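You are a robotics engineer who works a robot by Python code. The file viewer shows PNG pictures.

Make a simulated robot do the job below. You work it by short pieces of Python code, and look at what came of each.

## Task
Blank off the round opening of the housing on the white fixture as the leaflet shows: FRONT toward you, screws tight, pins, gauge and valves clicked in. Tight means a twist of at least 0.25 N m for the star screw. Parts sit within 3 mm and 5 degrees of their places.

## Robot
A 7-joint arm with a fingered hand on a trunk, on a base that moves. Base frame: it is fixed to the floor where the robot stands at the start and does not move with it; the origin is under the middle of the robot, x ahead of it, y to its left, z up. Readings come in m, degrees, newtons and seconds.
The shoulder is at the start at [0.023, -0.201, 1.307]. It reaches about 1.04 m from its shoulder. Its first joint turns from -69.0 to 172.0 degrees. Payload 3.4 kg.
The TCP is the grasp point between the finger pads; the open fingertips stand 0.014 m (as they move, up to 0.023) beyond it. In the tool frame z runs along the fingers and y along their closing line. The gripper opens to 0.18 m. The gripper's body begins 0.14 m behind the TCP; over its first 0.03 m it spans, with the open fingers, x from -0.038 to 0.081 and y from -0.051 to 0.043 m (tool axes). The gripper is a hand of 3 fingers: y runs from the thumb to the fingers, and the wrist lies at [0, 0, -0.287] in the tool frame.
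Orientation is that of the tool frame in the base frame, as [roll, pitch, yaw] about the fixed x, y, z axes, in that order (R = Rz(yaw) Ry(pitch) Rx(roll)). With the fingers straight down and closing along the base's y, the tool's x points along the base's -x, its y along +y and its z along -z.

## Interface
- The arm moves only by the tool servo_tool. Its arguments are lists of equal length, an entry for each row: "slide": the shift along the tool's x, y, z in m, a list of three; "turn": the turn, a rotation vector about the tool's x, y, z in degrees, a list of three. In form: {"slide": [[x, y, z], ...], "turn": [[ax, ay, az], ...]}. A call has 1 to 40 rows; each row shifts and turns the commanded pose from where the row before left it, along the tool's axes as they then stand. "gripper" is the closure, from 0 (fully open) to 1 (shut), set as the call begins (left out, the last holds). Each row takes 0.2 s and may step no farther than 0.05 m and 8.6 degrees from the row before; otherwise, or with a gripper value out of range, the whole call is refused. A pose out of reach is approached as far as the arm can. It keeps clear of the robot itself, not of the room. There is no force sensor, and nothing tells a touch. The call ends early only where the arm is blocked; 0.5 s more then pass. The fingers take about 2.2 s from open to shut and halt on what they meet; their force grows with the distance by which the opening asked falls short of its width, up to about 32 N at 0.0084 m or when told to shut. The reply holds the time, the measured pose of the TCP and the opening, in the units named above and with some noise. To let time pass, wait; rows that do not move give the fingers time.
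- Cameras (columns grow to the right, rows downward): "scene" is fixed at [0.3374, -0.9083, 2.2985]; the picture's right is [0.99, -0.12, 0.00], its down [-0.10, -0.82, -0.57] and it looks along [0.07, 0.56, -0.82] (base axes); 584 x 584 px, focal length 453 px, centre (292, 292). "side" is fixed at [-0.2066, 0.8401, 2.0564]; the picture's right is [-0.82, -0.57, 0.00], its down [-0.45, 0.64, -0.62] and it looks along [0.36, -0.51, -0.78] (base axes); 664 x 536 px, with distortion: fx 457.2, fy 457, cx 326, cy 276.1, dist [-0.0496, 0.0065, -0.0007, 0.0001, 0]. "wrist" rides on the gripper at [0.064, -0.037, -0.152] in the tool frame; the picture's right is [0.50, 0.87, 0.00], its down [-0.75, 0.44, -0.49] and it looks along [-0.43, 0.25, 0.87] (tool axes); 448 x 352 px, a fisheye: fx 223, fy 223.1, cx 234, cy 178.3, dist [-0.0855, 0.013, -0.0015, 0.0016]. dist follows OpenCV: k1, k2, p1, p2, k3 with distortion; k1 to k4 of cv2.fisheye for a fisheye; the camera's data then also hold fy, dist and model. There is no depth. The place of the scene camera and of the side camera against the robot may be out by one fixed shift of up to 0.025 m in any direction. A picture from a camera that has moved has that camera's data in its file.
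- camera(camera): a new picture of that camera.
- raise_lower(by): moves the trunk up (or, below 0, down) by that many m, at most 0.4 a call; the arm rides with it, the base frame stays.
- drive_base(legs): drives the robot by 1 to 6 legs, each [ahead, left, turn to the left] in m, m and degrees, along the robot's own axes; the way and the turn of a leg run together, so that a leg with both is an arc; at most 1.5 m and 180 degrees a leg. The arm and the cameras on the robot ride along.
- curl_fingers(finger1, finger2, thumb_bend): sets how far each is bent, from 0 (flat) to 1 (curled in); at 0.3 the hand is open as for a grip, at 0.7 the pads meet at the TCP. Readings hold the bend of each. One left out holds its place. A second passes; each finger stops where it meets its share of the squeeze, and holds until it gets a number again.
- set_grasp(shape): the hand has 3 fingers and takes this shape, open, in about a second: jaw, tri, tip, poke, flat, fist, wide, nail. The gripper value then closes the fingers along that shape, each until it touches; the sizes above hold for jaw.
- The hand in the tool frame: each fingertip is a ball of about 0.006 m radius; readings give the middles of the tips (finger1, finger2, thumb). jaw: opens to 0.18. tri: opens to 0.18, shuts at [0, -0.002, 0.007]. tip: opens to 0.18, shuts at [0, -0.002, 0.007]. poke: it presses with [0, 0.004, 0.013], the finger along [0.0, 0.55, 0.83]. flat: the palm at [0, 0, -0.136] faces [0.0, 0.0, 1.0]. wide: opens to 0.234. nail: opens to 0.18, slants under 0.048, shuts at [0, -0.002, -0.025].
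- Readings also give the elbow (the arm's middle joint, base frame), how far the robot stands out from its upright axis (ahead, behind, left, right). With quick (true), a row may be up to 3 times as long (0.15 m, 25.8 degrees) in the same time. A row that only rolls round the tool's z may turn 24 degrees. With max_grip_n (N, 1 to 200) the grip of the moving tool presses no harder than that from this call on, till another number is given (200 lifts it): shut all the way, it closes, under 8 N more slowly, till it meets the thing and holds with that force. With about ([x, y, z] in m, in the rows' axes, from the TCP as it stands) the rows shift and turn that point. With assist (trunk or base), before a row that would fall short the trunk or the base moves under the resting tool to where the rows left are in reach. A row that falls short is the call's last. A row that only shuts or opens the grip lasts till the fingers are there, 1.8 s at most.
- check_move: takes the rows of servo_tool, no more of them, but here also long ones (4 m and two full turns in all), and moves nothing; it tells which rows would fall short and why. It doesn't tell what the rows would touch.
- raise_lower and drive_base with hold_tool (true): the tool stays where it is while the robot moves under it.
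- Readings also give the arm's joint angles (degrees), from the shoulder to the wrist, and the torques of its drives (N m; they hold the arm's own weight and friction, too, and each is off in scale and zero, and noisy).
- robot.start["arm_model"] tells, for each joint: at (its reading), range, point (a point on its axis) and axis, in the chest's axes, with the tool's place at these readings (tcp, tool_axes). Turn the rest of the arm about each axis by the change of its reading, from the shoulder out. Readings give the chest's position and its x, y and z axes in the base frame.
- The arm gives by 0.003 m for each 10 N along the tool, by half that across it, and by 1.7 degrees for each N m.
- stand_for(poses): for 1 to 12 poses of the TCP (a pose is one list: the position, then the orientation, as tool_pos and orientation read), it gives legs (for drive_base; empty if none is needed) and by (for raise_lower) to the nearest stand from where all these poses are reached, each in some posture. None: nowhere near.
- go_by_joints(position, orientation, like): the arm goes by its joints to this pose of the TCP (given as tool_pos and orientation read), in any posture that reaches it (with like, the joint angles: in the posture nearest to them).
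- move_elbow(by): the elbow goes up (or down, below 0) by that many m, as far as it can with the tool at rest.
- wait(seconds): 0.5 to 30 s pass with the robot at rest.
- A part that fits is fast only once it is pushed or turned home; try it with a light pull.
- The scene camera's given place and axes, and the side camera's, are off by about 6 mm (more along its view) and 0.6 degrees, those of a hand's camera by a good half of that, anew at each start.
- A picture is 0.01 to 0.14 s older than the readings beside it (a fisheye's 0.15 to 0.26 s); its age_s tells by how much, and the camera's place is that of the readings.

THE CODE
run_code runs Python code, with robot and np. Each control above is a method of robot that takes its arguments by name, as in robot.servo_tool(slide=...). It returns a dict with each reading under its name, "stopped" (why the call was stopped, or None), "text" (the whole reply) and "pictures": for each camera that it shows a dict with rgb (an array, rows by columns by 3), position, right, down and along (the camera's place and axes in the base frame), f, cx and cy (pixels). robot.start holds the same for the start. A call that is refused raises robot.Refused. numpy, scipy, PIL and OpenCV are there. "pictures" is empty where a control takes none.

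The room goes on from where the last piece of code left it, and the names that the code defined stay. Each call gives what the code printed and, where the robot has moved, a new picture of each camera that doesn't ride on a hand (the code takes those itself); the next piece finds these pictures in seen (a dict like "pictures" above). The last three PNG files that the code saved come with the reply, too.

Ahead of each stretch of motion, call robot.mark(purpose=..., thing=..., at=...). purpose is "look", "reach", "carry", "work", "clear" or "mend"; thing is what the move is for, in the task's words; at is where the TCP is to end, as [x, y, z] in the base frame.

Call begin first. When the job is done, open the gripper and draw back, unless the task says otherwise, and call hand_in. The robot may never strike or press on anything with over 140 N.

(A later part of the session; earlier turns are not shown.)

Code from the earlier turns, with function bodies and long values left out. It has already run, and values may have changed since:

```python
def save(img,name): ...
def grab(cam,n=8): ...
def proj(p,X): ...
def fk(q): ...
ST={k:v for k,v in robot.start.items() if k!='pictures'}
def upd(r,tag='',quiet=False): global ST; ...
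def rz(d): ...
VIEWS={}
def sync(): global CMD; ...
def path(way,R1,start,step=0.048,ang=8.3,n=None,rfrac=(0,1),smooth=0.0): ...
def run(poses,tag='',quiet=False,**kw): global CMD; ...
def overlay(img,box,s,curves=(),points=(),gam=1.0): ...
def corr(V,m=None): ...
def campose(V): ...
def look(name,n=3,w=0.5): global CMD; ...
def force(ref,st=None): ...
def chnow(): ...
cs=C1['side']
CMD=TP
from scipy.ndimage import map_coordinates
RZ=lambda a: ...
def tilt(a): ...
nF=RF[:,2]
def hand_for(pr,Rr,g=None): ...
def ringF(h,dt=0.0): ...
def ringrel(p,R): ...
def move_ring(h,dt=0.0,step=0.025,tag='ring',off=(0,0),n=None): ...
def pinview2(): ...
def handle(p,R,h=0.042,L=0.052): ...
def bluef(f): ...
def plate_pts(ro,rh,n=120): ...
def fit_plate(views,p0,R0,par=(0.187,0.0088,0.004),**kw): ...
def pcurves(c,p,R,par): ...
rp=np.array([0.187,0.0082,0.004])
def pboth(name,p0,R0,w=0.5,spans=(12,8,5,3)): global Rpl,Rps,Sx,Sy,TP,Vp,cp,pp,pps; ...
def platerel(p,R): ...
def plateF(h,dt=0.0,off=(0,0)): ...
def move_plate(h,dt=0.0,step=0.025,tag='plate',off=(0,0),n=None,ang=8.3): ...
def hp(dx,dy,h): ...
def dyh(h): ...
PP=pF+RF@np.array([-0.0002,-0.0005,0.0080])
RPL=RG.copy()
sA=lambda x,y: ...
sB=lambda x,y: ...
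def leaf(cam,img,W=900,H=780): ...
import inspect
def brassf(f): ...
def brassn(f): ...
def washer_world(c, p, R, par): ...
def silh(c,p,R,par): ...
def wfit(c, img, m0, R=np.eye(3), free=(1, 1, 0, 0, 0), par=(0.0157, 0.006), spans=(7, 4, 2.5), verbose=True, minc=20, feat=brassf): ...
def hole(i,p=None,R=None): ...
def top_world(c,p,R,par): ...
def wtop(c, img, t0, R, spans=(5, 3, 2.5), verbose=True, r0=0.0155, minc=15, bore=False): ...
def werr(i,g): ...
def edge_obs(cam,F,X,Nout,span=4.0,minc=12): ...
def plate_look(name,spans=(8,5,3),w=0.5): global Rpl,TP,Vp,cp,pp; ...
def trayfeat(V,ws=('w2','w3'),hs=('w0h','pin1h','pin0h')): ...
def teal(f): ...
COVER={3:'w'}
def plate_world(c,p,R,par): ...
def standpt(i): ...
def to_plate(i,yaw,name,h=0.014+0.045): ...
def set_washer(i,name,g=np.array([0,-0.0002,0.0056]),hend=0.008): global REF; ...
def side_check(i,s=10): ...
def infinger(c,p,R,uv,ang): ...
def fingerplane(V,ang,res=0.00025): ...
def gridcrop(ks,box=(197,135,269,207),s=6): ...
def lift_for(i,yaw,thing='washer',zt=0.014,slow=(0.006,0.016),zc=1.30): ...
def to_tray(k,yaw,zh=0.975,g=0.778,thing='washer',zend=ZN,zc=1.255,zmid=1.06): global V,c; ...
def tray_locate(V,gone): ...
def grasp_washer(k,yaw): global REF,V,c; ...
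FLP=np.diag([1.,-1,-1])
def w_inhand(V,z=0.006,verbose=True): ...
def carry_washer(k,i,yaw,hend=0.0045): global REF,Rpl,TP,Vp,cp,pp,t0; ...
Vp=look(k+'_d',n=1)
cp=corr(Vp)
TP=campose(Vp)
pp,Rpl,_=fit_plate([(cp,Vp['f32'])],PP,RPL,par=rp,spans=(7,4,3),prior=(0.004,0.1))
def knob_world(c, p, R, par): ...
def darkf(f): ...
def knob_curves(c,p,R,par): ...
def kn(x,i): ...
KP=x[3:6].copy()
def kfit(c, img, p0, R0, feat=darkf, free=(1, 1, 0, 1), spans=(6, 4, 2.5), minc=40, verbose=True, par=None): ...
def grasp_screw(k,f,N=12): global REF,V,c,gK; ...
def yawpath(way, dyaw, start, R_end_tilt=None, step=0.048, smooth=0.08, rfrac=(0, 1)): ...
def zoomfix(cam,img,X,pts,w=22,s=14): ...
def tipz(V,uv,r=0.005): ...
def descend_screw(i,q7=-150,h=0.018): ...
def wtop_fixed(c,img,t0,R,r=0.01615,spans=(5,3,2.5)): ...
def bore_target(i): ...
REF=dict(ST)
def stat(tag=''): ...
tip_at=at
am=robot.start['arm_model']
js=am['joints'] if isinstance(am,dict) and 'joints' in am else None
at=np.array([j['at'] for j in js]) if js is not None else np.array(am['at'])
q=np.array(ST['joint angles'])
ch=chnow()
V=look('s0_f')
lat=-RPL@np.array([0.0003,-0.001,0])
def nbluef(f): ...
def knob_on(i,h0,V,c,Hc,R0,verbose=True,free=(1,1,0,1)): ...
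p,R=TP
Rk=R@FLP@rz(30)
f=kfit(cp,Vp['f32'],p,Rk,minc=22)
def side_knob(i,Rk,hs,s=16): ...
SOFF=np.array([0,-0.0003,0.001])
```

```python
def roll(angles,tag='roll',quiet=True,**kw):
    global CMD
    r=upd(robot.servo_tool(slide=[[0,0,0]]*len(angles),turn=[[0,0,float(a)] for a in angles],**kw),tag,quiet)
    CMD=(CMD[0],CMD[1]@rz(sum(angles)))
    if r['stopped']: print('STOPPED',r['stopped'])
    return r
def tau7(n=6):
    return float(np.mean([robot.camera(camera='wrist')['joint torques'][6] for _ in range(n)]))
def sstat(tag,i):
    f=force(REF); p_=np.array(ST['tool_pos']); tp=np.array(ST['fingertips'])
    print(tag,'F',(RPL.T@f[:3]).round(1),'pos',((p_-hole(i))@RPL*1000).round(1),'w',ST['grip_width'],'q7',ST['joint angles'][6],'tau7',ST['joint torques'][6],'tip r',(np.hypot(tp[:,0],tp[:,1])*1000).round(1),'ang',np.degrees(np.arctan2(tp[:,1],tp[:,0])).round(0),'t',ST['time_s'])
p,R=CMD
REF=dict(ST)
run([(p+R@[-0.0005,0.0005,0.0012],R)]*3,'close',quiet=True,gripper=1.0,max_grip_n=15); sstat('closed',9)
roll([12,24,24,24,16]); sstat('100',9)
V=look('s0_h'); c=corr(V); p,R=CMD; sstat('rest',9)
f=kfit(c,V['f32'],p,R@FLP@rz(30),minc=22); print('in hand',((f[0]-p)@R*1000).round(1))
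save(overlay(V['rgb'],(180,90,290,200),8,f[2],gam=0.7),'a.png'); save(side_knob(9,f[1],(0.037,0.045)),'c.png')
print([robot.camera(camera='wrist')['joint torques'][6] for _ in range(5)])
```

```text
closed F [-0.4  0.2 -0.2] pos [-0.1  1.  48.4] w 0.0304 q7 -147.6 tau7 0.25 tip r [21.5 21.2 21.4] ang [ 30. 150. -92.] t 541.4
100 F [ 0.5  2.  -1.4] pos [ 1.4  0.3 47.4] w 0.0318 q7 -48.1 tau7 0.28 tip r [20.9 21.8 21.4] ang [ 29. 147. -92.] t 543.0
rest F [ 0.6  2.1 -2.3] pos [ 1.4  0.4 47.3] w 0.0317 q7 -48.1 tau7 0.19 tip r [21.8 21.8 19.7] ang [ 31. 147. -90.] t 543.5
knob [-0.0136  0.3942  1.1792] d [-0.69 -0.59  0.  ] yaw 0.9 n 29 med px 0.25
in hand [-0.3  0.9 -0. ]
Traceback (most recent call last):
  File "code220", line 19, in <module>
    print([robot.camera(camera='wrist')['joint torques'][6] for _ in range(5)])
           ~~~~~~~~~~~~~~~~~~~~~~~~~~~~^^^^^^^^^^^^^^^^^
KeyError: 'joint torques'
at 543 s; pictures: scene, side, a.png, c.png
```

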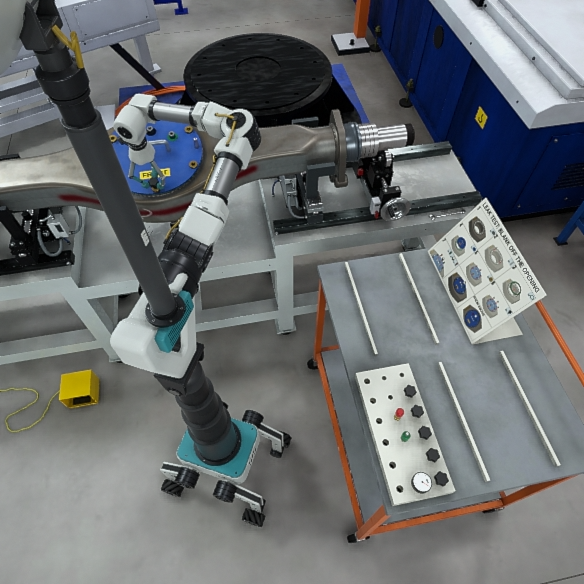

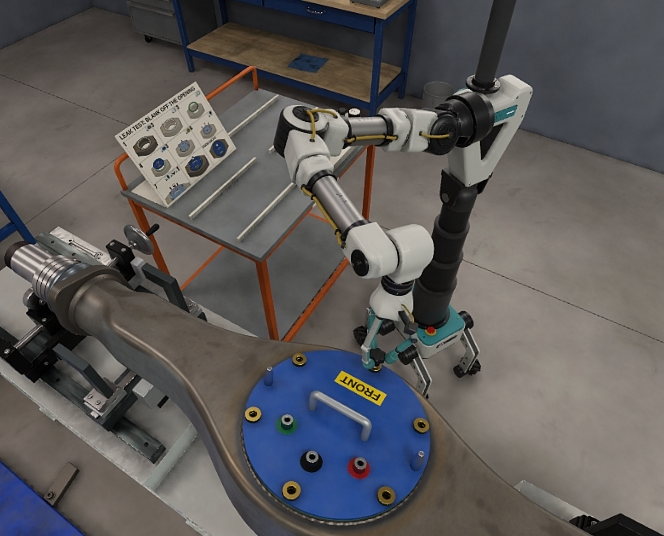

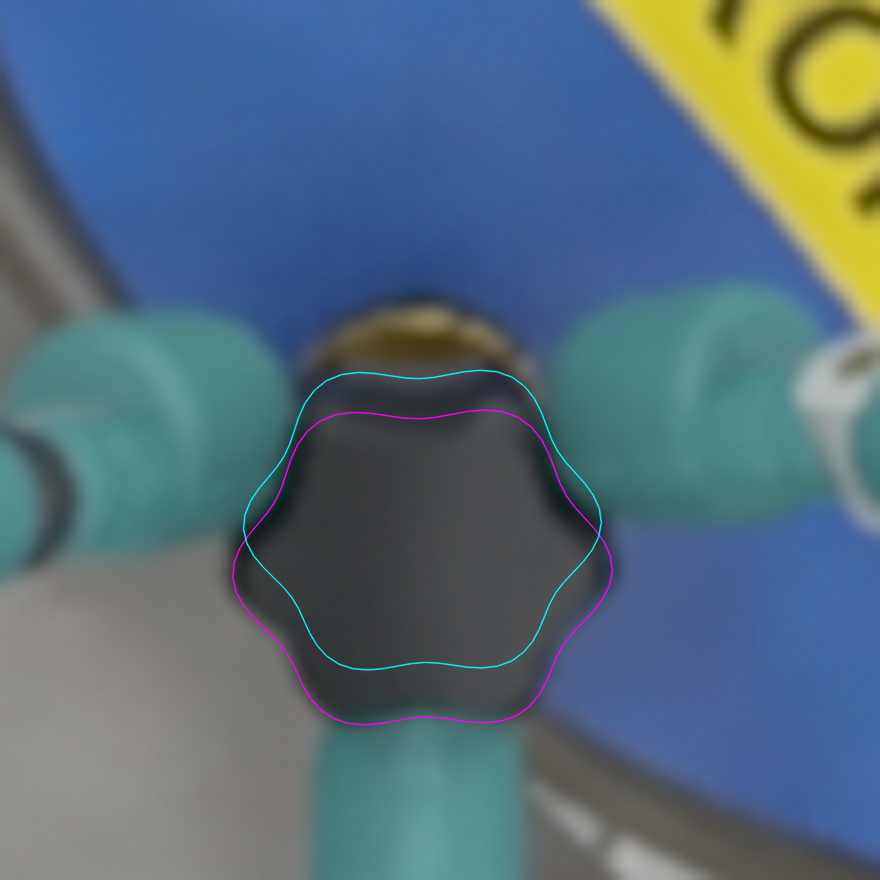

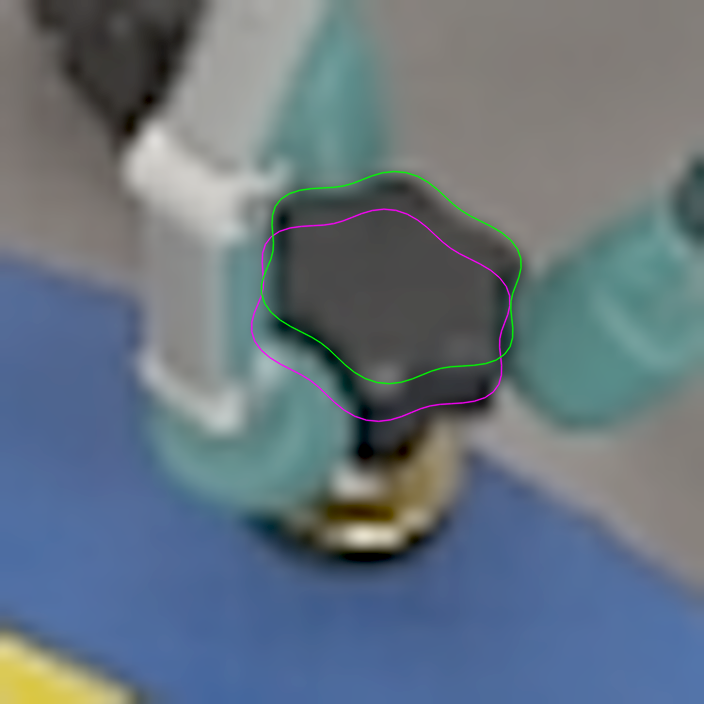

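```python
def stroke(total,dz=0.0,tag='turn',first=12,last=12,**kw):
    # pure rolls of at most 24 degrees; one slow row at the start carries the feed
    global CMD
    sg=np.sign(total); a=abs(total); rows=[]
    if dz: rows.append((dz,min(8.0,a))); a-=rows[0][1]
    elif a>36: rows.append((0,first)); a-=first
    l=last if a>36 else 0; a-=l
    if a>1e-6: n=int(np.ceil(a/24-1e-9)); rows+=[(0,a/n)]*n
    if l: rows.append((0,l))
    r=upd(robot.servo_tool(slide=[[0,0,float(d)] for d,_ in rows],turn=[[0,0,float(sg*b)] for _,b in rows],**kw),tag,True)
    CMD=(CMD[0]+CMD[1][:,2]*dz,CMD[1]@rz(total))
    if r['stopped']: print('STOPPED',r['stopped'])
    return r
stroke(208,0.002); sstat('308',9)
V=look('s0_i'); c=corr(V); p,R=CMD; sstat('rest',9)
f=kfit(c,V['f32'],p,R@FLP@rz(30),minc=22); print('in hand',((f[0]-p)@R*1000).round(1))
pp,Rpl,_=fit_plate([(c,V['f32'])],PP,RPL,par=rp,spans=(8,5,3),prior=(0.004,0.1)); print('vs hole',((f[0]-hole(9,pp,Rpl))@RPL*1000).round(1))
save(overlay(V['rgb'],(180,90,290,200),8,f[2],gam=0.7),'a.png'); save(side_knob(9,f[1],(0.037,0.045)),'c.png')
```

```text
308 F [ 0.3 -1.1 -1.2] pos [ 0.5 -1.9 45.3] w 0.0313 q7 158.9 tau7 0.21 tip r [19.8 20.1 19.4] ang [ 30. 148. -91.] t 546.1
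rest F [ 0.1 -0.9 -0.8] pos [ 0.5 -1.6 45.5] w 0.0308 q7 158.8 tau7 0.22 tip r [19.2 20.2 20.3] ang [ 31. 154. -90.] t 546.6
knob [-0.0145  0.3961  1.1765] d [-1.52  0.13 -0.  ] yaw 1.1 n 37 med px 0.42
in hand [-1.4  0.6  0. ]
fit [-0.0266  0.5685  1.1705] [  0.06 -12.57  94.24] par [0.187  0.0082 0.004 ] n [115] med px 0.27 sd [0.16 0.14 0.17] [0.08 0.06 0.09] [0. 0. 0.]
vs hole [ 1.1  0.7 43.5]
at 547 s; pictures: scene, side, a.png, c.png
```

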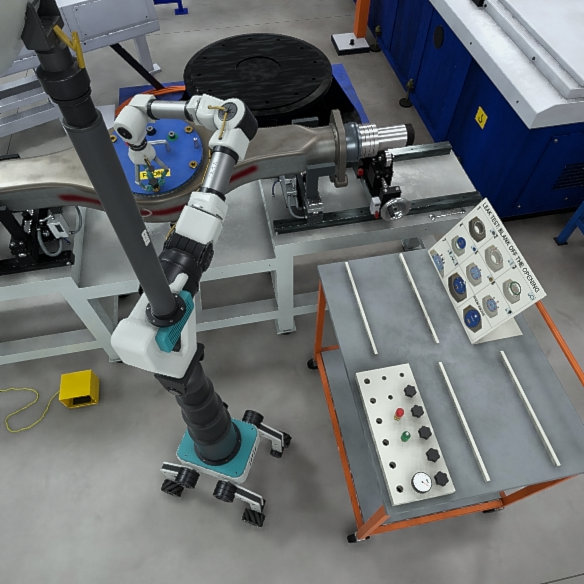

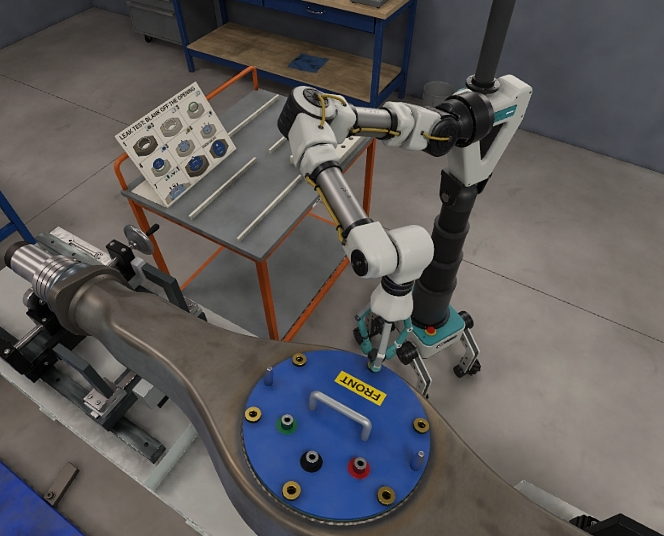

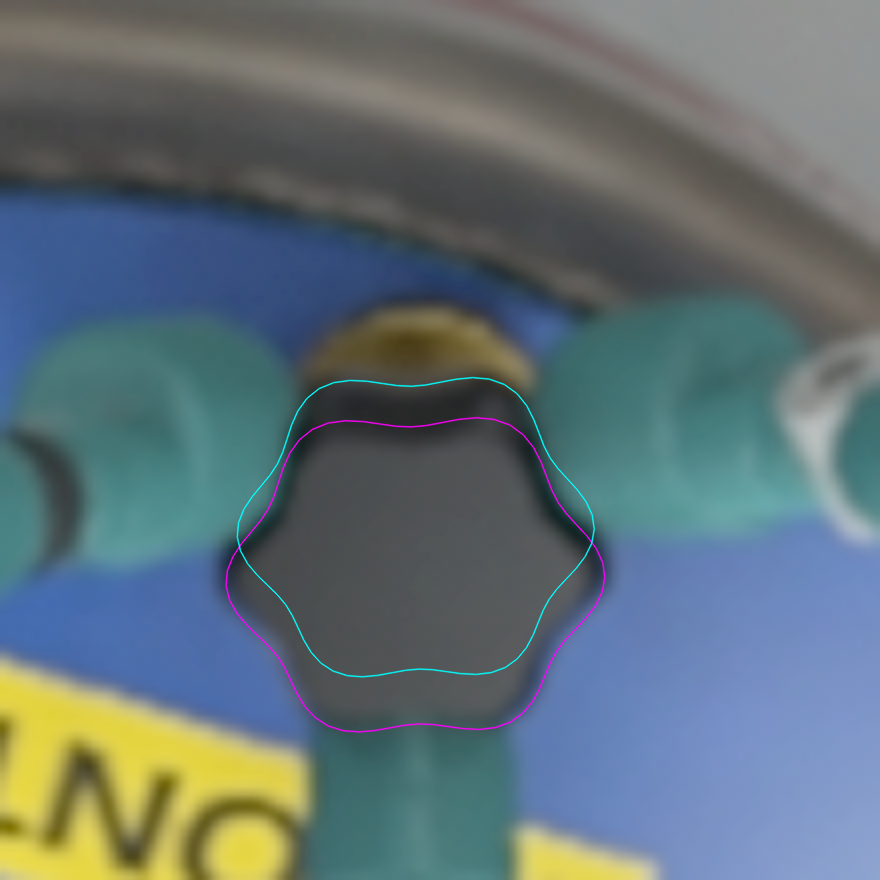

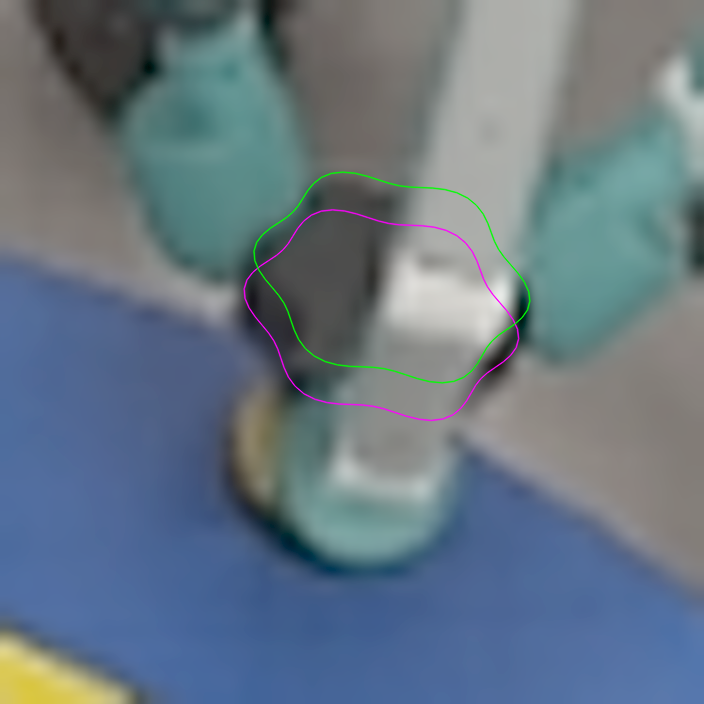

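```python
def rolls(total,first=12,last=12):
    sg=np.sign(total); a=abs(total); out=[]
    if a>40 and first: out.append(first); a-=first
    l=last if a>30 else 0; a-=l
    n=int(np.ceil(a/24-1e-9)); out+=[a/n]*n
    if l: out.append(l)
    return [float(sg*b) for b in out]
def windback(total=300,dz=0.00146,lat=np.zeros(3),g=0.73):
    # open, then roll back; the first moving row carries the feed and any sideways correction (world axes)
    global CMD
    sl=CMD[1].T@lat+np.array([0,0,dz]); rr=rolls(-(total-8),first=0)
    r=upd(robot.servo_tool(slide=[[0,0,0],sl.tolist()]+[[0,0,0]]*len(rr),turn=[[0,0,0],[0,0,-8.0]]+[[0,0,a] for a in rr],gripper=g),'back',True)
    CMD=(CMD[0]+CMD[1]@sl,CMD[1]@rz(-total))
    if r['stopped']: print('STOPPED',r['stopped'])
def turn(total,N=15,close_=True):
    global CMD
    rr=([0.0] if close_ else [])+rolls(total)
    kw=dict(gripper=1.0,max_grip_n=N) if close_ else {}
    r=upd(robot.servo_tool(slide=[[0,0,0]]*len(rr),turn=[[0,0,a] for a in rr],**kw),'turn',True)
    CMD=(CMD[0],CMD[1]@rz(total))
    if r['stopped']: print('STOPPED',r['stopped'])
def knob_look(name,i,w=0.5,pic=True):
    global V,c
    V=look(name,w=w); c=corr(V); p,R=CMD
    f=kfit(c,V['f32'],p,R@FLP@rz(30),minc=22,verbose=False); g=(f[0]-p)@R; ky=np.degrees(np.arctan2(*( (R@FLP@rz(30)).T@f[1])[[1,0],0]))
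    # washer crescent: its height below the knob's top by parallax along the camera's bearing
    Fb=brassf(V['f32']); best=None; u=np.array([0.866,-0.5,0]); out=[]
    for a in np.radians([-30,-20,-10,0,10,20,30]):
        dirn=R@rz(np.degrees(a))@u; hs=np.arange(0.018,0.050,0.00025)
        X=f[0]+dirn*0.01615-np.outer(hs,-R[:,2]); uv=proj(c,X); pr=map_coordinates(Fb,[uv[:,1],uv[:,0]],order=1)
        k_=np.argmax(pr); m=(pr[k_]+max(pr[-1],-10))/2; j=np.where(pr[k_:]<m)[0]
        if len(j) and pr[k_]>15: out.append(hs[k_+j[0]])
    print(name,'knob in hand',(g*1000).round(1),'yaw',round(ky,1),'top above washer',(np.array(out)*1000).round(1),'med',round(float(np.median(out))*1000,1) if out else None)
    if pic: save(overlay(V['rgb'],(180,90,290,200),8,f[2],gam=0.7),'a.png')
    return g,ky,f
TOT=308
windback(300,dz=-0.002); sstat('back',9)
g,ky,f=knob_look('s0_j',9); save(side_knob(9,f[1],(0.037,0.045)),'c.png')
for k in ['s0_g','s0_h','s0_i']:
    _l=look; look=lambda n,w=0:(globals().__setitem__('CMD',campose(VIEWS[n])),VIEWS[n])[1]
    try: knob_look(k,9,pic=False)
    finally: look=_l
CMD=campose(VIEWS['s0_j'])
```

```text
back F [ 0.1  0.  -0.6] pos [ 1.   0.4 49.3] w 0.0498 q7 -139.7 tau7 0.17 tip r [31.4 30.  29.9] ang [ 30. 150. -91.] t 551.0
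s0_j knob in hand [-0.6  0.6  0. ] yaw 1.1 top above washer [36.8 37.5 39.  39.  38.5 37.3 35.8] med 37.5
s0_g knob in hand [-0.6  0.6  0. ] yaw 0.6 top above washer [40.5 40.8 39.8 38.8 38.8 39.3 37. ] med 39.3
s0_h knob in hand [-0.3  0.9 -0. ] yaw 0.9 top above washer [38.3 37.8 38.  38.3 37.8 36.5 36.5] med 37.8
s0_i knob in hand [-1.4  0.6  0. ] yaw 1.1 top above washer [39.5 39.8 41.  41.  41.5 41.3 41.5] med 41.0
at 552 s; pictures: scene, side, a.png, c.png
```

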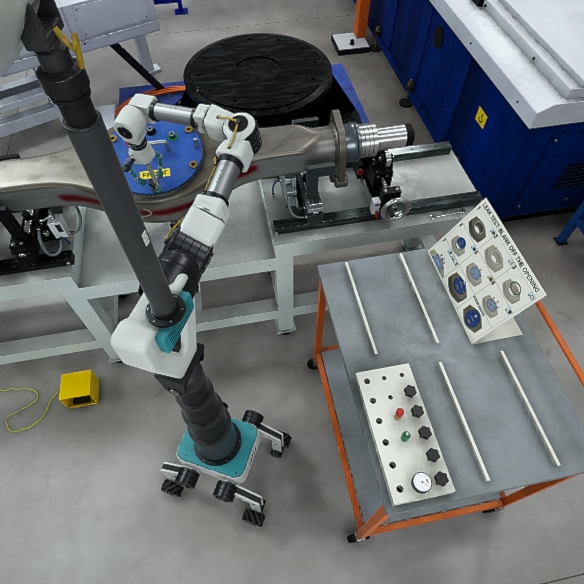

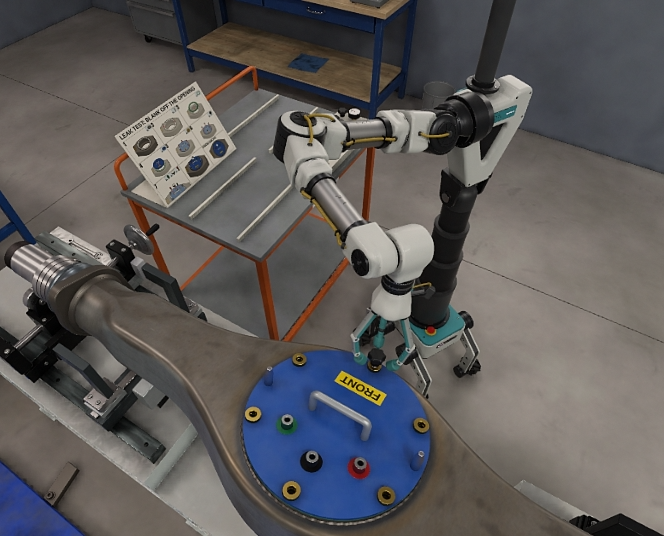

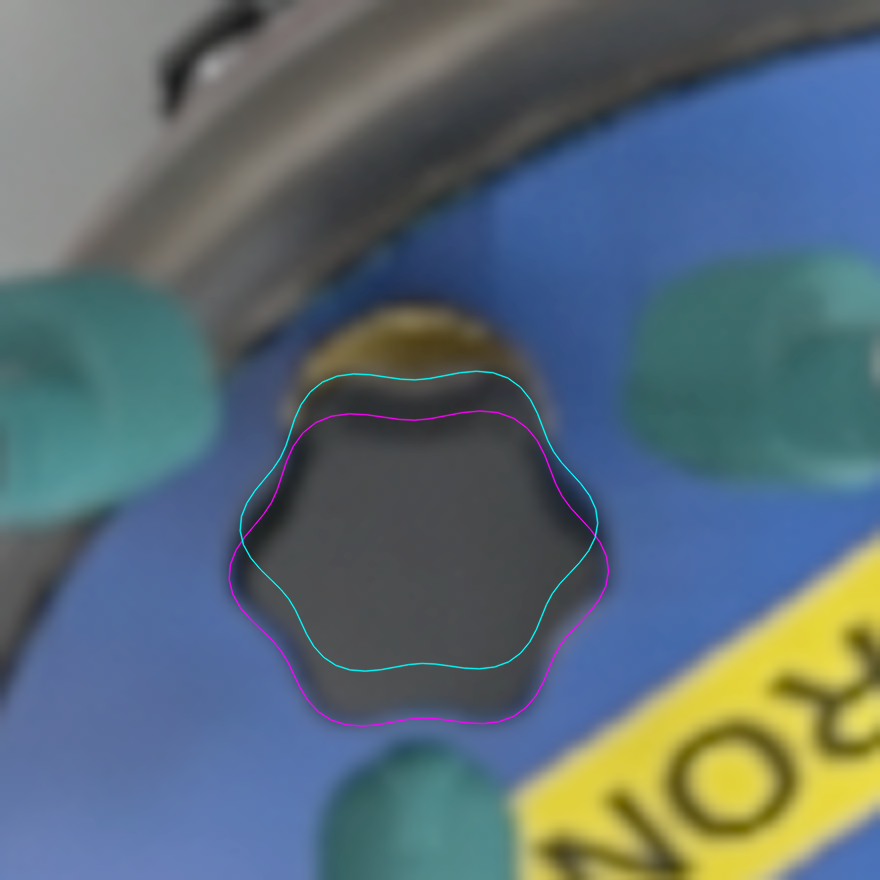

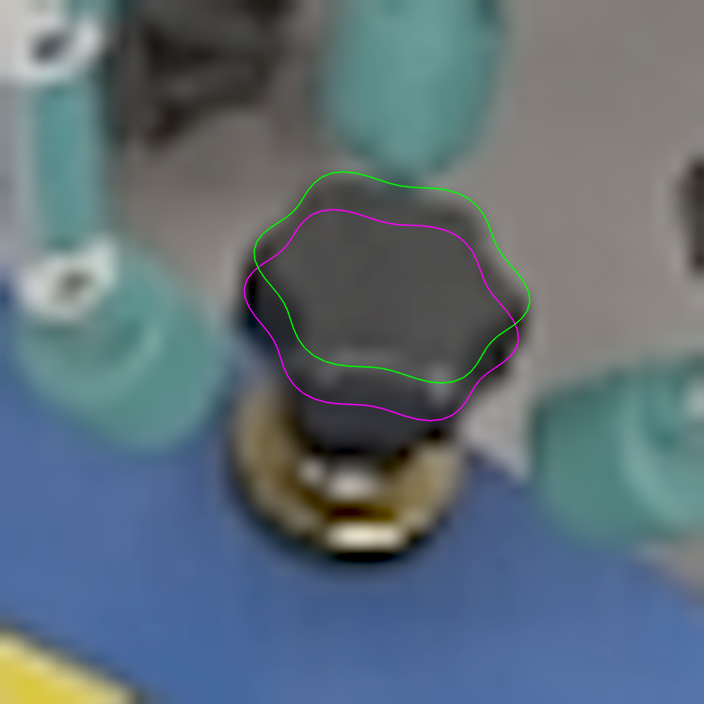

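```python
p,R=CMD
run([(p+R@[-0.0003,0.0003,0.001],R)],'close',quiet=True,gripper=1.0,max_grip_n=15); sstat('closed',9)
turn(300,close_=False); TOT+=300; sstat(f'turn {TOT}',9)
if ST['joint torques'][6]<0.38:
    windback(300); turn(300); TOT+=300; sstat(f'turn {TOT}',9)
if ST['joint torques'][6]<0.38:
    windback(300); sstat('back',9)
g,ky,f=knob_look('s0_k',9); save(side_knob(9,f[1],(0.037,0.045)),'c.png')
```

```text
closed F [-0.3  0.4 -0.6] pos [ 1.4  0.  47.4] w 0.0358 q7 -139.8 tau7 0.15 tip r [22.9 24.7 23. ] ang [ 31. 149. -91.] t 552.3
turn 608 F [-0.5 -1.6 -4.7] pos [ 0.8  0.2 46.6] w 0.0331 q7 159.3 tau7 0.3 tip r [21.4 22.7 21.3] ang [ 31. 154. -90.] t 555.8
turn 908 F [-0.2 -0.3 -4.3] pos [ 1.  -0.9 43.6] w 0.0318 q7 159.7 tau7 0.22 tip r [20.5 21.5 20.4] ang [ 30. 151. -90.] t 564.7
back F [ 0.1  0.1 -0.4] pos [ 1.5 -0.9 44. ] w 0.0472 q7 -139.8 tau7 0.18 tip r [30.3 29.6 30.5] ang [ 31. 151. -91.] t 569.1
s0_k knob in hand [-0.2  0.2  0. ] yaw 5.3 top above washer [35.3 35.8 36.8 36.8 36.3 35. ] med 36.0
at 570 s; pictures: scene, side, a.png, c.png
```

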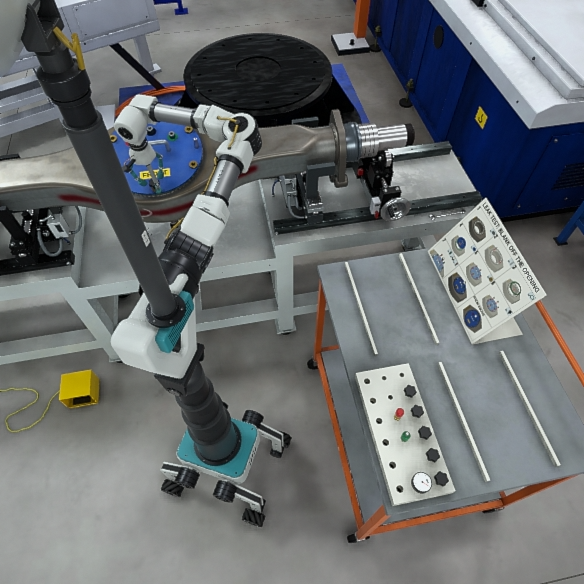

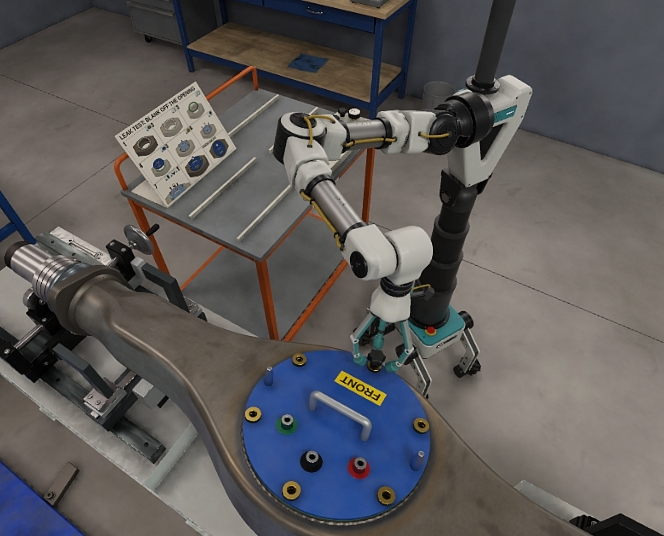

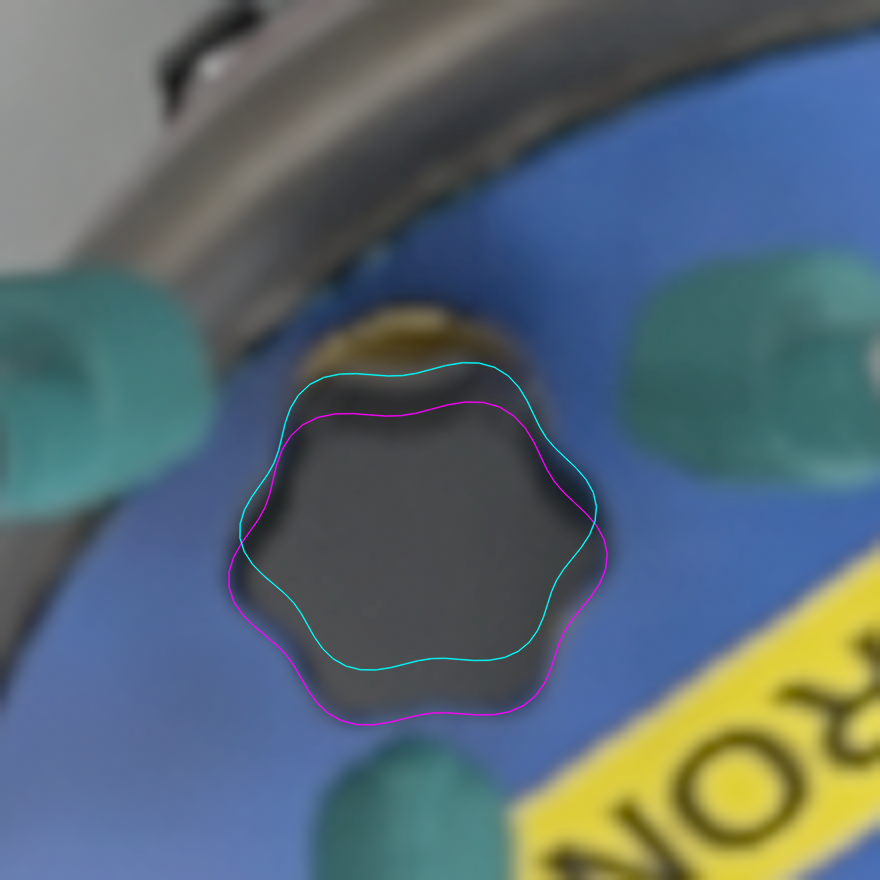

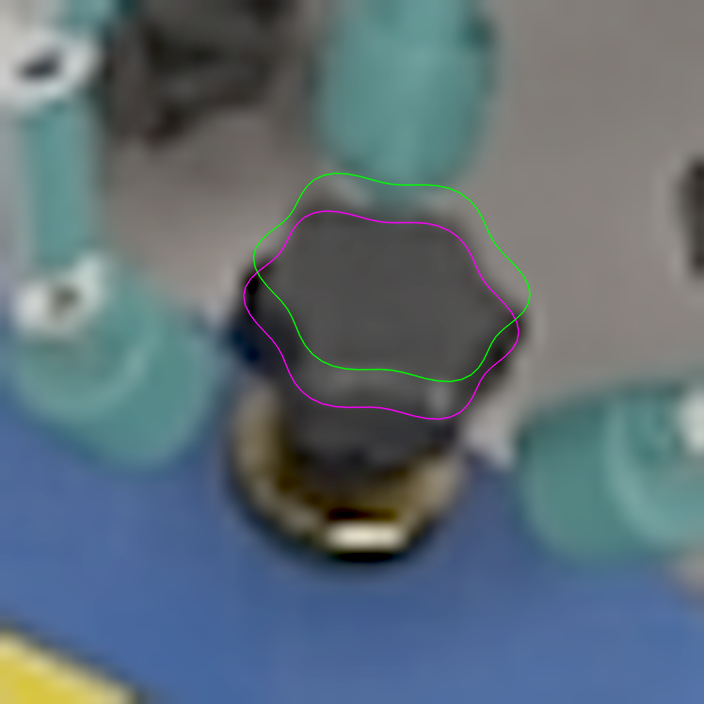

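```python
p,R=CMD
run([(p+R@[0,0,0.0005],R)]*2,'close',quiet=True,gripper=1.0,max_grip_n=15); sstat('closed',9)
q7c=ST['joint angles'][6]; done=0
for a in (180,120):
    turn(a,close_=False); TOT+=a; done+=a; sstat(f'turn {TOT}',9)
    if ST['joint torques'][6]>0.36: break
g,ky,f=knob_look('s0_l',9); sstat('rest',9); save(side_knob(9,f[1],(0.037,0.045)),'c.png')
```

```text
closed F [-1.5 -0.5 -2. ] pos [ 0.8 -0.2 43.2] w 0.0312 q7 -139.6 tau7 0.24 tip r [21.7 22.1 19.1] ang [ 30. 150. -89.] t 571.0
turn 1088 F [ 1.5  0.9 -3.8] pos [ 1.8 -0.1 41.8] w 0.0307 q7 40.6 tau7 0.28 tip r [20.2 22.1 19.1] ang [ 29. 150. -89.] t 573.4
turn 1208 F [-2.4 -1.5 -5.3] pos [ 2.3 -0.7 41.2] w 0.0306 q7 159.5 tau7 0.29 tip r [21.6 21.3 19.1] ang [ 27. 149. -89.] t 575.2
s0_l knob in hand [-0.3  0.9 -0. ] yaw 4.6 top above washer [32.8 33.8 34.8 34.3 35.3 36.  34.5] med 34.5
rest F [-2.2 -0.6 -6.8] pos [ 2.4 -0.6 41.7] w 0.0298 q7 159.5 tau7 0.19 tip r [21.6 21.3 20.6] ang [ 27. 149. -90.] t 575.7
at 576 s; pictures: scene, side, a.png, c.png
```

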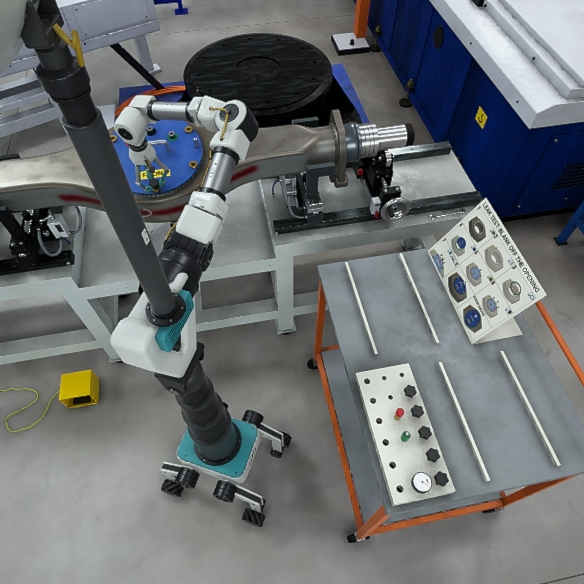

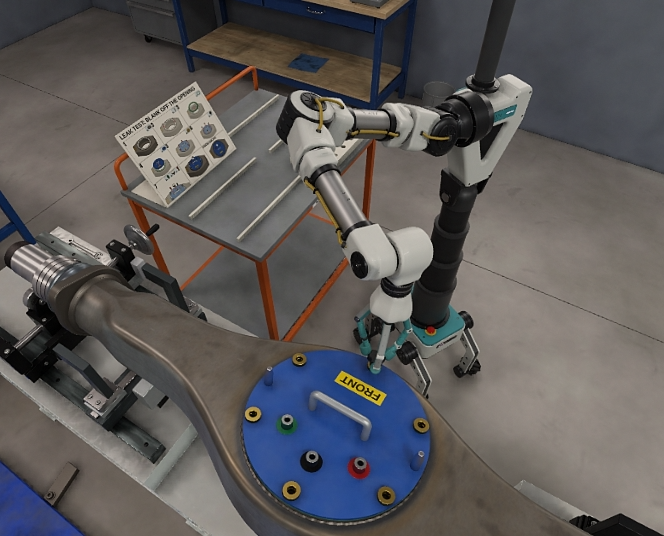

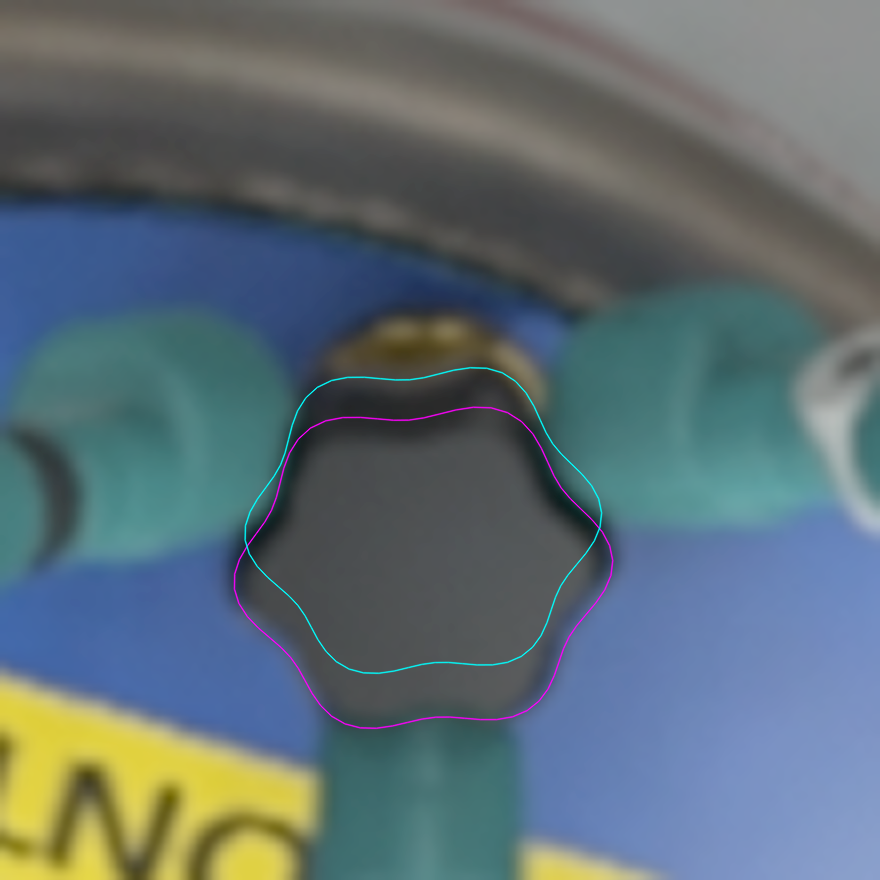

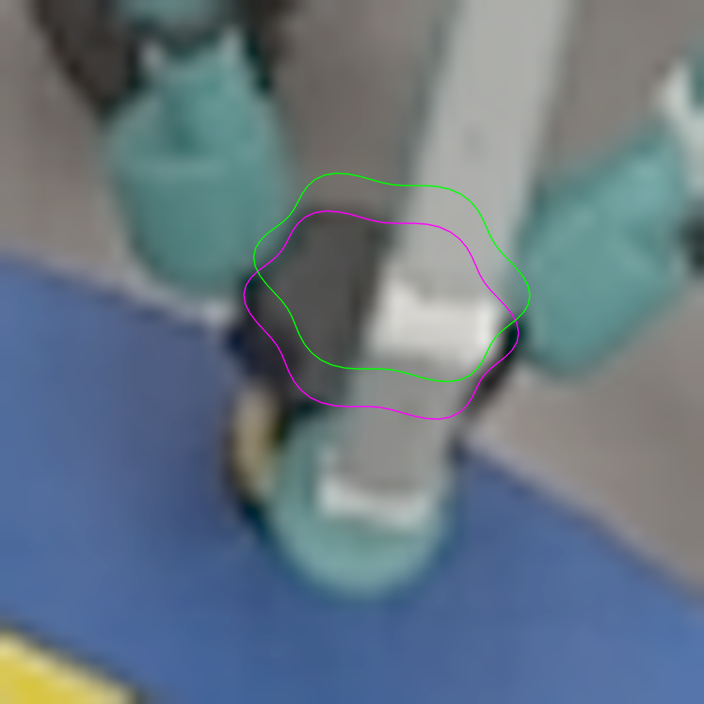

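```python
windback(304,dz=0.002); sstat('back',9); REF=dict(ST)
run([CMD]*2,'close',quiet=True,gripper=1.0,max_grip_n=15); sstat('closed',9)
done=0
for a in (60,60,60,60,60):
    turn(a,close_=False); TOT+=a; done+=a; sstat(f'turn {TOT}',9)
    if ST['joint torques'][6]>0.36: break
g,ky,f=knob_look('s0_m',9); sstat('rest',9); save(side_knob(9,f[1],(0.037,0.045)),'c.png')
```

```text
back F [-0.1  0.5 -0.4] pos [ 1.1 -0.  39.8] w 0.0482 q7 -143.6 tau7 0.16 tip r [31.2 29.4 31.4] ang [ 30. 149. -91.] t 580.1
closed F [ 0.4 -0.4 -1.3] pos [ 1.2  0.1 39.3] w 0.0317 q7 -143.5 tau7 0.21 tip r [20.3 21.6 20.7] ang [ 28. 150. -90.] t 581.5
turn 1268 F [ 0.4 -0.7 -1.5] pos [ 1.6  0.8 40.2] w 0.0316 q7 -83.7 tau7 0.29 tip r [21.8 21.6 20.7] ang [ 29. 150. -90.] t 582.9
turn 1328 F [-0.8  1.5 -3.6] pos [ 1.7 -1.1 40.4] w 0.0313 q7 -23.6 tau7 0.23 tip r [21.9 21.1 20.7] ang [ 29. 149. -90.] t 584.2
turn 1388 F [ 1.7  0.5 -4.5] pos [ 1.8 -1.5 40.2] w 0.0313 q7 36.5 tau7 0.26 tip r [21.9 21.1 20.7] ang [ 29. 149. -90.] t 585.6
turn 1448 F [-5.8  1.  13.6] pos [-4.6  1.9 50.6] w 0.0218 q7 96.2 tau7 0.19 tip r [3.4 3.  4.3] ang [ 27. 171. -90.] t 586.9
turn 1508 F [-2.7  0.5 21.1] pos [ 0.1 -1.3 54.7] w 0.0017 q7 155.0 tau7 0.19 tip r [4.6 3.9 3.2] ang [  20.  128. -104.] t 588.4
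Traceback (most recent call last):
  File "code225", line 7, in <module>
    g,ky,f=knob_look('s0_m',9); sstat('rest',9); save(side_knob(9,f[1],(0.037,0.045)),'c.png')
           ~~~~~~~~~^^^^^^^^^^
  File "code222", line 25, in knob_look
    f=kfit(c,V['f32'],p,R@FLP@rz(30),minc=22,verbose=False); g=(f[0]-p)@R; ky=np.degrees(np.arctan2(*( (R@FLP@rz(30)).T@f[1])[[1,0],0]))
                                                                ~^^^
TypeError: 'NoneType' object is not subscriptable
at 589 s; pictures: scene, side
```

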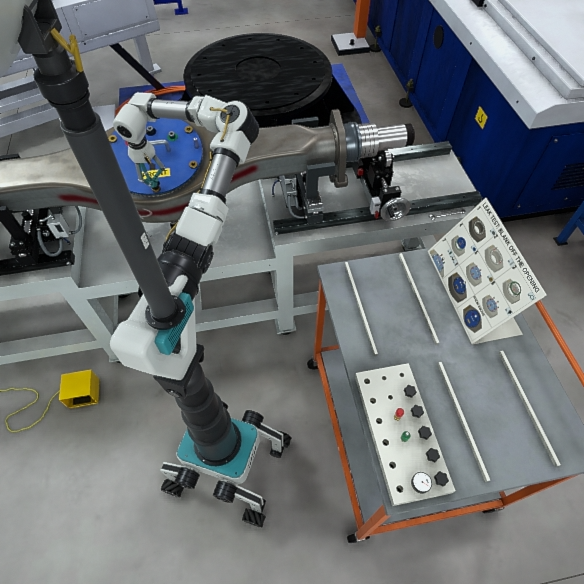

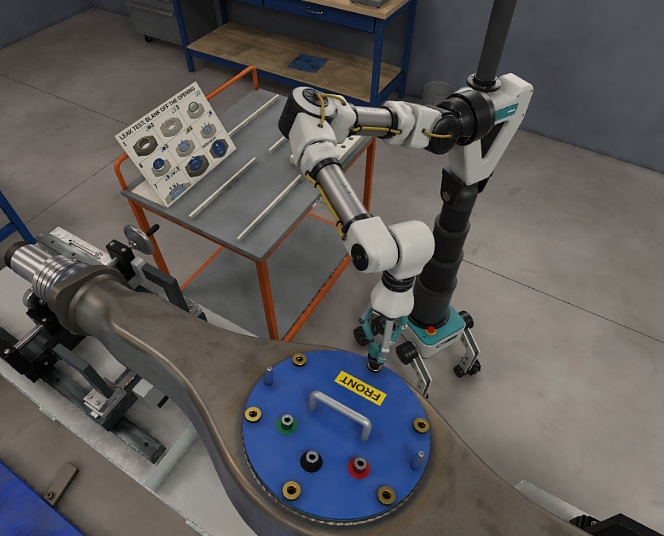

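```python
p,R=CMD   # measured; the command lies about 15 mm lower
robot.mark(purpose='mend',thing='star screw',at=list(hole(9)+nF*0.04))
run([(p+nF*0.010,R),(p+nF*0.019,R)],'off',quiet=True,gripper=0.97,max_grip_n=200); sstat('off',9)
sync(); windback(120,dz=0.0); sstat('back',9)
V=look('s0_n'); c=corr(V); p,R=CMD
pp,Rpl,_=fit_plate([(c,V['f32'])],PP,RPL,par=rp,spans=(8,5,3),prior=(0.004,0.1))
best=None
for a in (0,20,40):
    f=kfit(c,V['f32'],hole(9,pp,Rpl)+nF*0.037,R@FLP@rz(30+a),minc=22)
ky=np.degrees(np.arctan2(*((R@FLP@rz(30)).T@f[1])[[1,0],0])); print('yaw in hand',(ky+30)%60-30,((f[0]-p)@R*1000).round(1))
save(overlay(V['rgb'],(180,80,290,190),8,f[2],gam=0.7),'a.png'); save(side_knob(9,f[1],(0.037,0.045)),'c.png')
```

```text
off F [-0.3  0.3 -1.1] pos [ 1.4  0.6 60.6] w 0.0048 q7 155.1 tau7 0.22 tip r [9.5 8.6 8.1] ang [ 23. 145. -89.] t 590.3
back F [-0.2 -0.1  0.1] pos [ 0.6 -0.5 60.1] w 0.0493 q7 36.2 tau7 0.17 tip r [29.9 31.8 30.5] ang [ 31. 151. -89.] t 593.1
fit [-0.0266  0.5674  1.1716] [ -0.03 -12.5   94.34] par [0.187  0.0082 0.004 ] n [57] med px 0.15 sd [0.27 0.22 0.36] [0.15 0.14 0.12] [0. 0. 0.]
knob [-0.0141  0.3961  1.1715] d [0.32 0.81 0.  ] yaw -18.6 n 64 med px 0.22
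knob [-0.0141  0.3961  1.1715] d [0.55 0.66 0.  ] yaw 21.4 n 63 med px 0.29
knob [-0.0141  0.3961  1.1715] d [0.74 0.43 0.  ] yaw 1.6 n 63 med px 0.27
yaw in hand -18.4176802910399 [-0.2  0.  21. ]
at 594 s; pictures: scene, side, a.png, c.png
```

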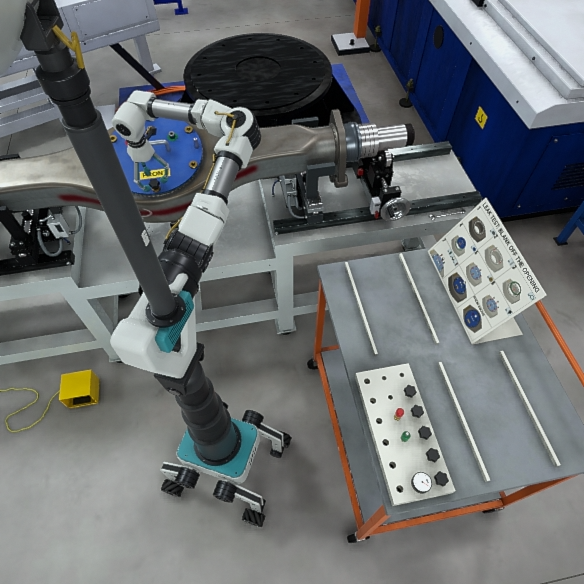

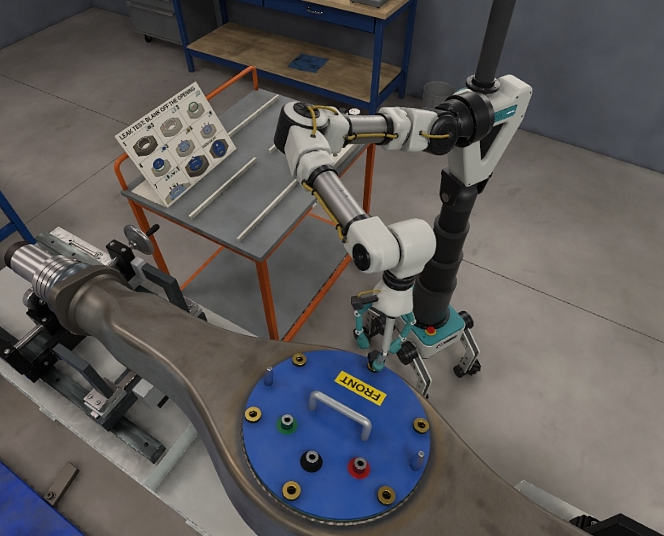

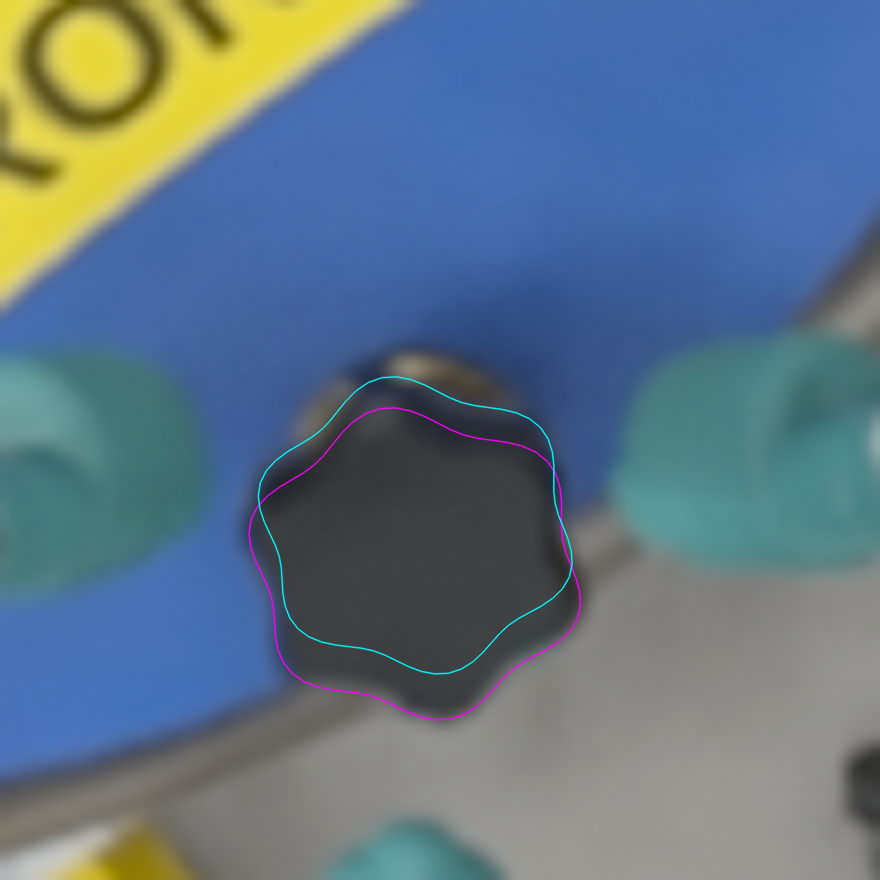

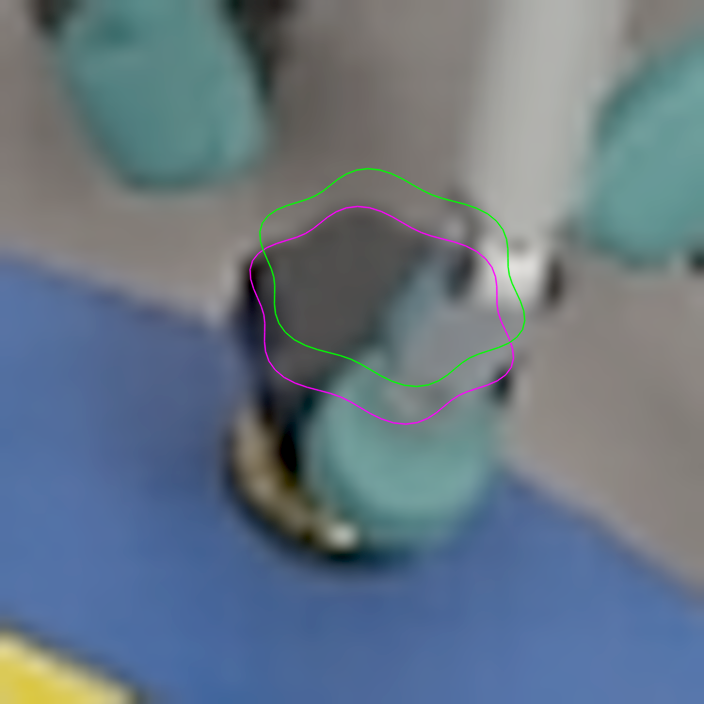

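```python
p,R=CMD; kyy=(ky+30)%60-30
robot.mark(purpose='work',thing='star screw',at=list(f[0]))
Rn=R@rz(-kyy); tgt=f[0]+nF*0.0005
run(path([tgt],Rn,CMD,step=0.012),'down',quiet=True); REF=dict(ST); sstat('down',9)
run([CMD]*2,'close',quiet=True,gripper=0.85,max_grip_n=200); sstat('closed',9)
base7=[REF['joint torques'][6],ST['joint torques'][6]]
g,ky,f=knob_look('s0_o',9); sstat('rest',9); base7.append(ST['joint torques'][6]); print(base7)
for j in range(4):
    roll([4]); sstat(f'+{4*(j+1)}',9)
    if ST['joint torques'][6]>0.6: break
g,ky,f=knob_look('s0_p',9); sstat('rest',9); print(ST['fingertips'])
```

```text
down F [0. 0. 0.] pos [ 1.5  0.1 40.4] w 0.0493 q7 54.8 tau7 0.18 tip r [29.9 31.8 30.5] ang [ 31. 151. -89.] t 594.9
closed F [ 2.3 -1.2 19.6] pos [-0.7 -1.  52.8] w 0.0315 q7 54.2 tau7 0.16 tip r [21.1 21.8 19.5] ang [ 29. 151. -91.] t 596.8
s0_o knob in hand [-0.9  0.4 -0. ] yaw 0.7 top above washer [29.  28.5 28.  28.5 29. ] med 28.5
rest F [0.6 0.8 3.1] pos [ 1.9  0.4 40.7] w 0.0294 q7 54.5 tau7 0.23 tip r [21.3 21.8 22.3] ang [ 30. 149. -92.] t 597.3
[0.18, 0.16, 0.23]
+4 F [0.6 0.7 4.2] pos [ 1.1  0.7 41.1] w 0.0299 q7 58.7 tau7 0.26 tip r [23.2 21.8 22.3] ang [ 31. 149. -92.] t 599.0
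+8 F [1.  1.7 3.7] pos [-0.1  0.1 42. ] w 0.0299 q7 62.7 tau7 0.26 tip r [23.5 21.8 22.9] ang [ 28. 149. -89.] t 599.7
+12 F [1.2 1.9 3.7] pos [ 0.2  0.6 42. ] w 0.0297 q7 66.4 tau7 0.24 tip r [23.5 21.8 22.9] ang [ 28. 149. -89.] t 600.5
+16 F [1.9 2.4 3.9] pos [ 0.1  0.6 41.8] w 0.0299 q7 70.4 tau7 0.3 tip r [23.5 21.8 22.9] ang [ 28. 149. -89.] t 601.3
s0_p knob in hand [ 0.5  2.3 -0. ] yaw 2.2 top above washer [38.3 36.8 35.3] med 36.8
rest F [1.4 2.4 4.1] pos [ 0.3  0.3 41.8] w 0.0299 q7 70.3 tau7 0.24 tip r [23.5 21.8 22.9] ang [ 28. 149. -89.] t 601.9
[[0.0207, 0.0111, 0.0084], [-0.0188, 0.0111, 0.0078], [0.0004, -0.0229, 0.0075]]
at 602 s; pictures: scene, side, a.png
```

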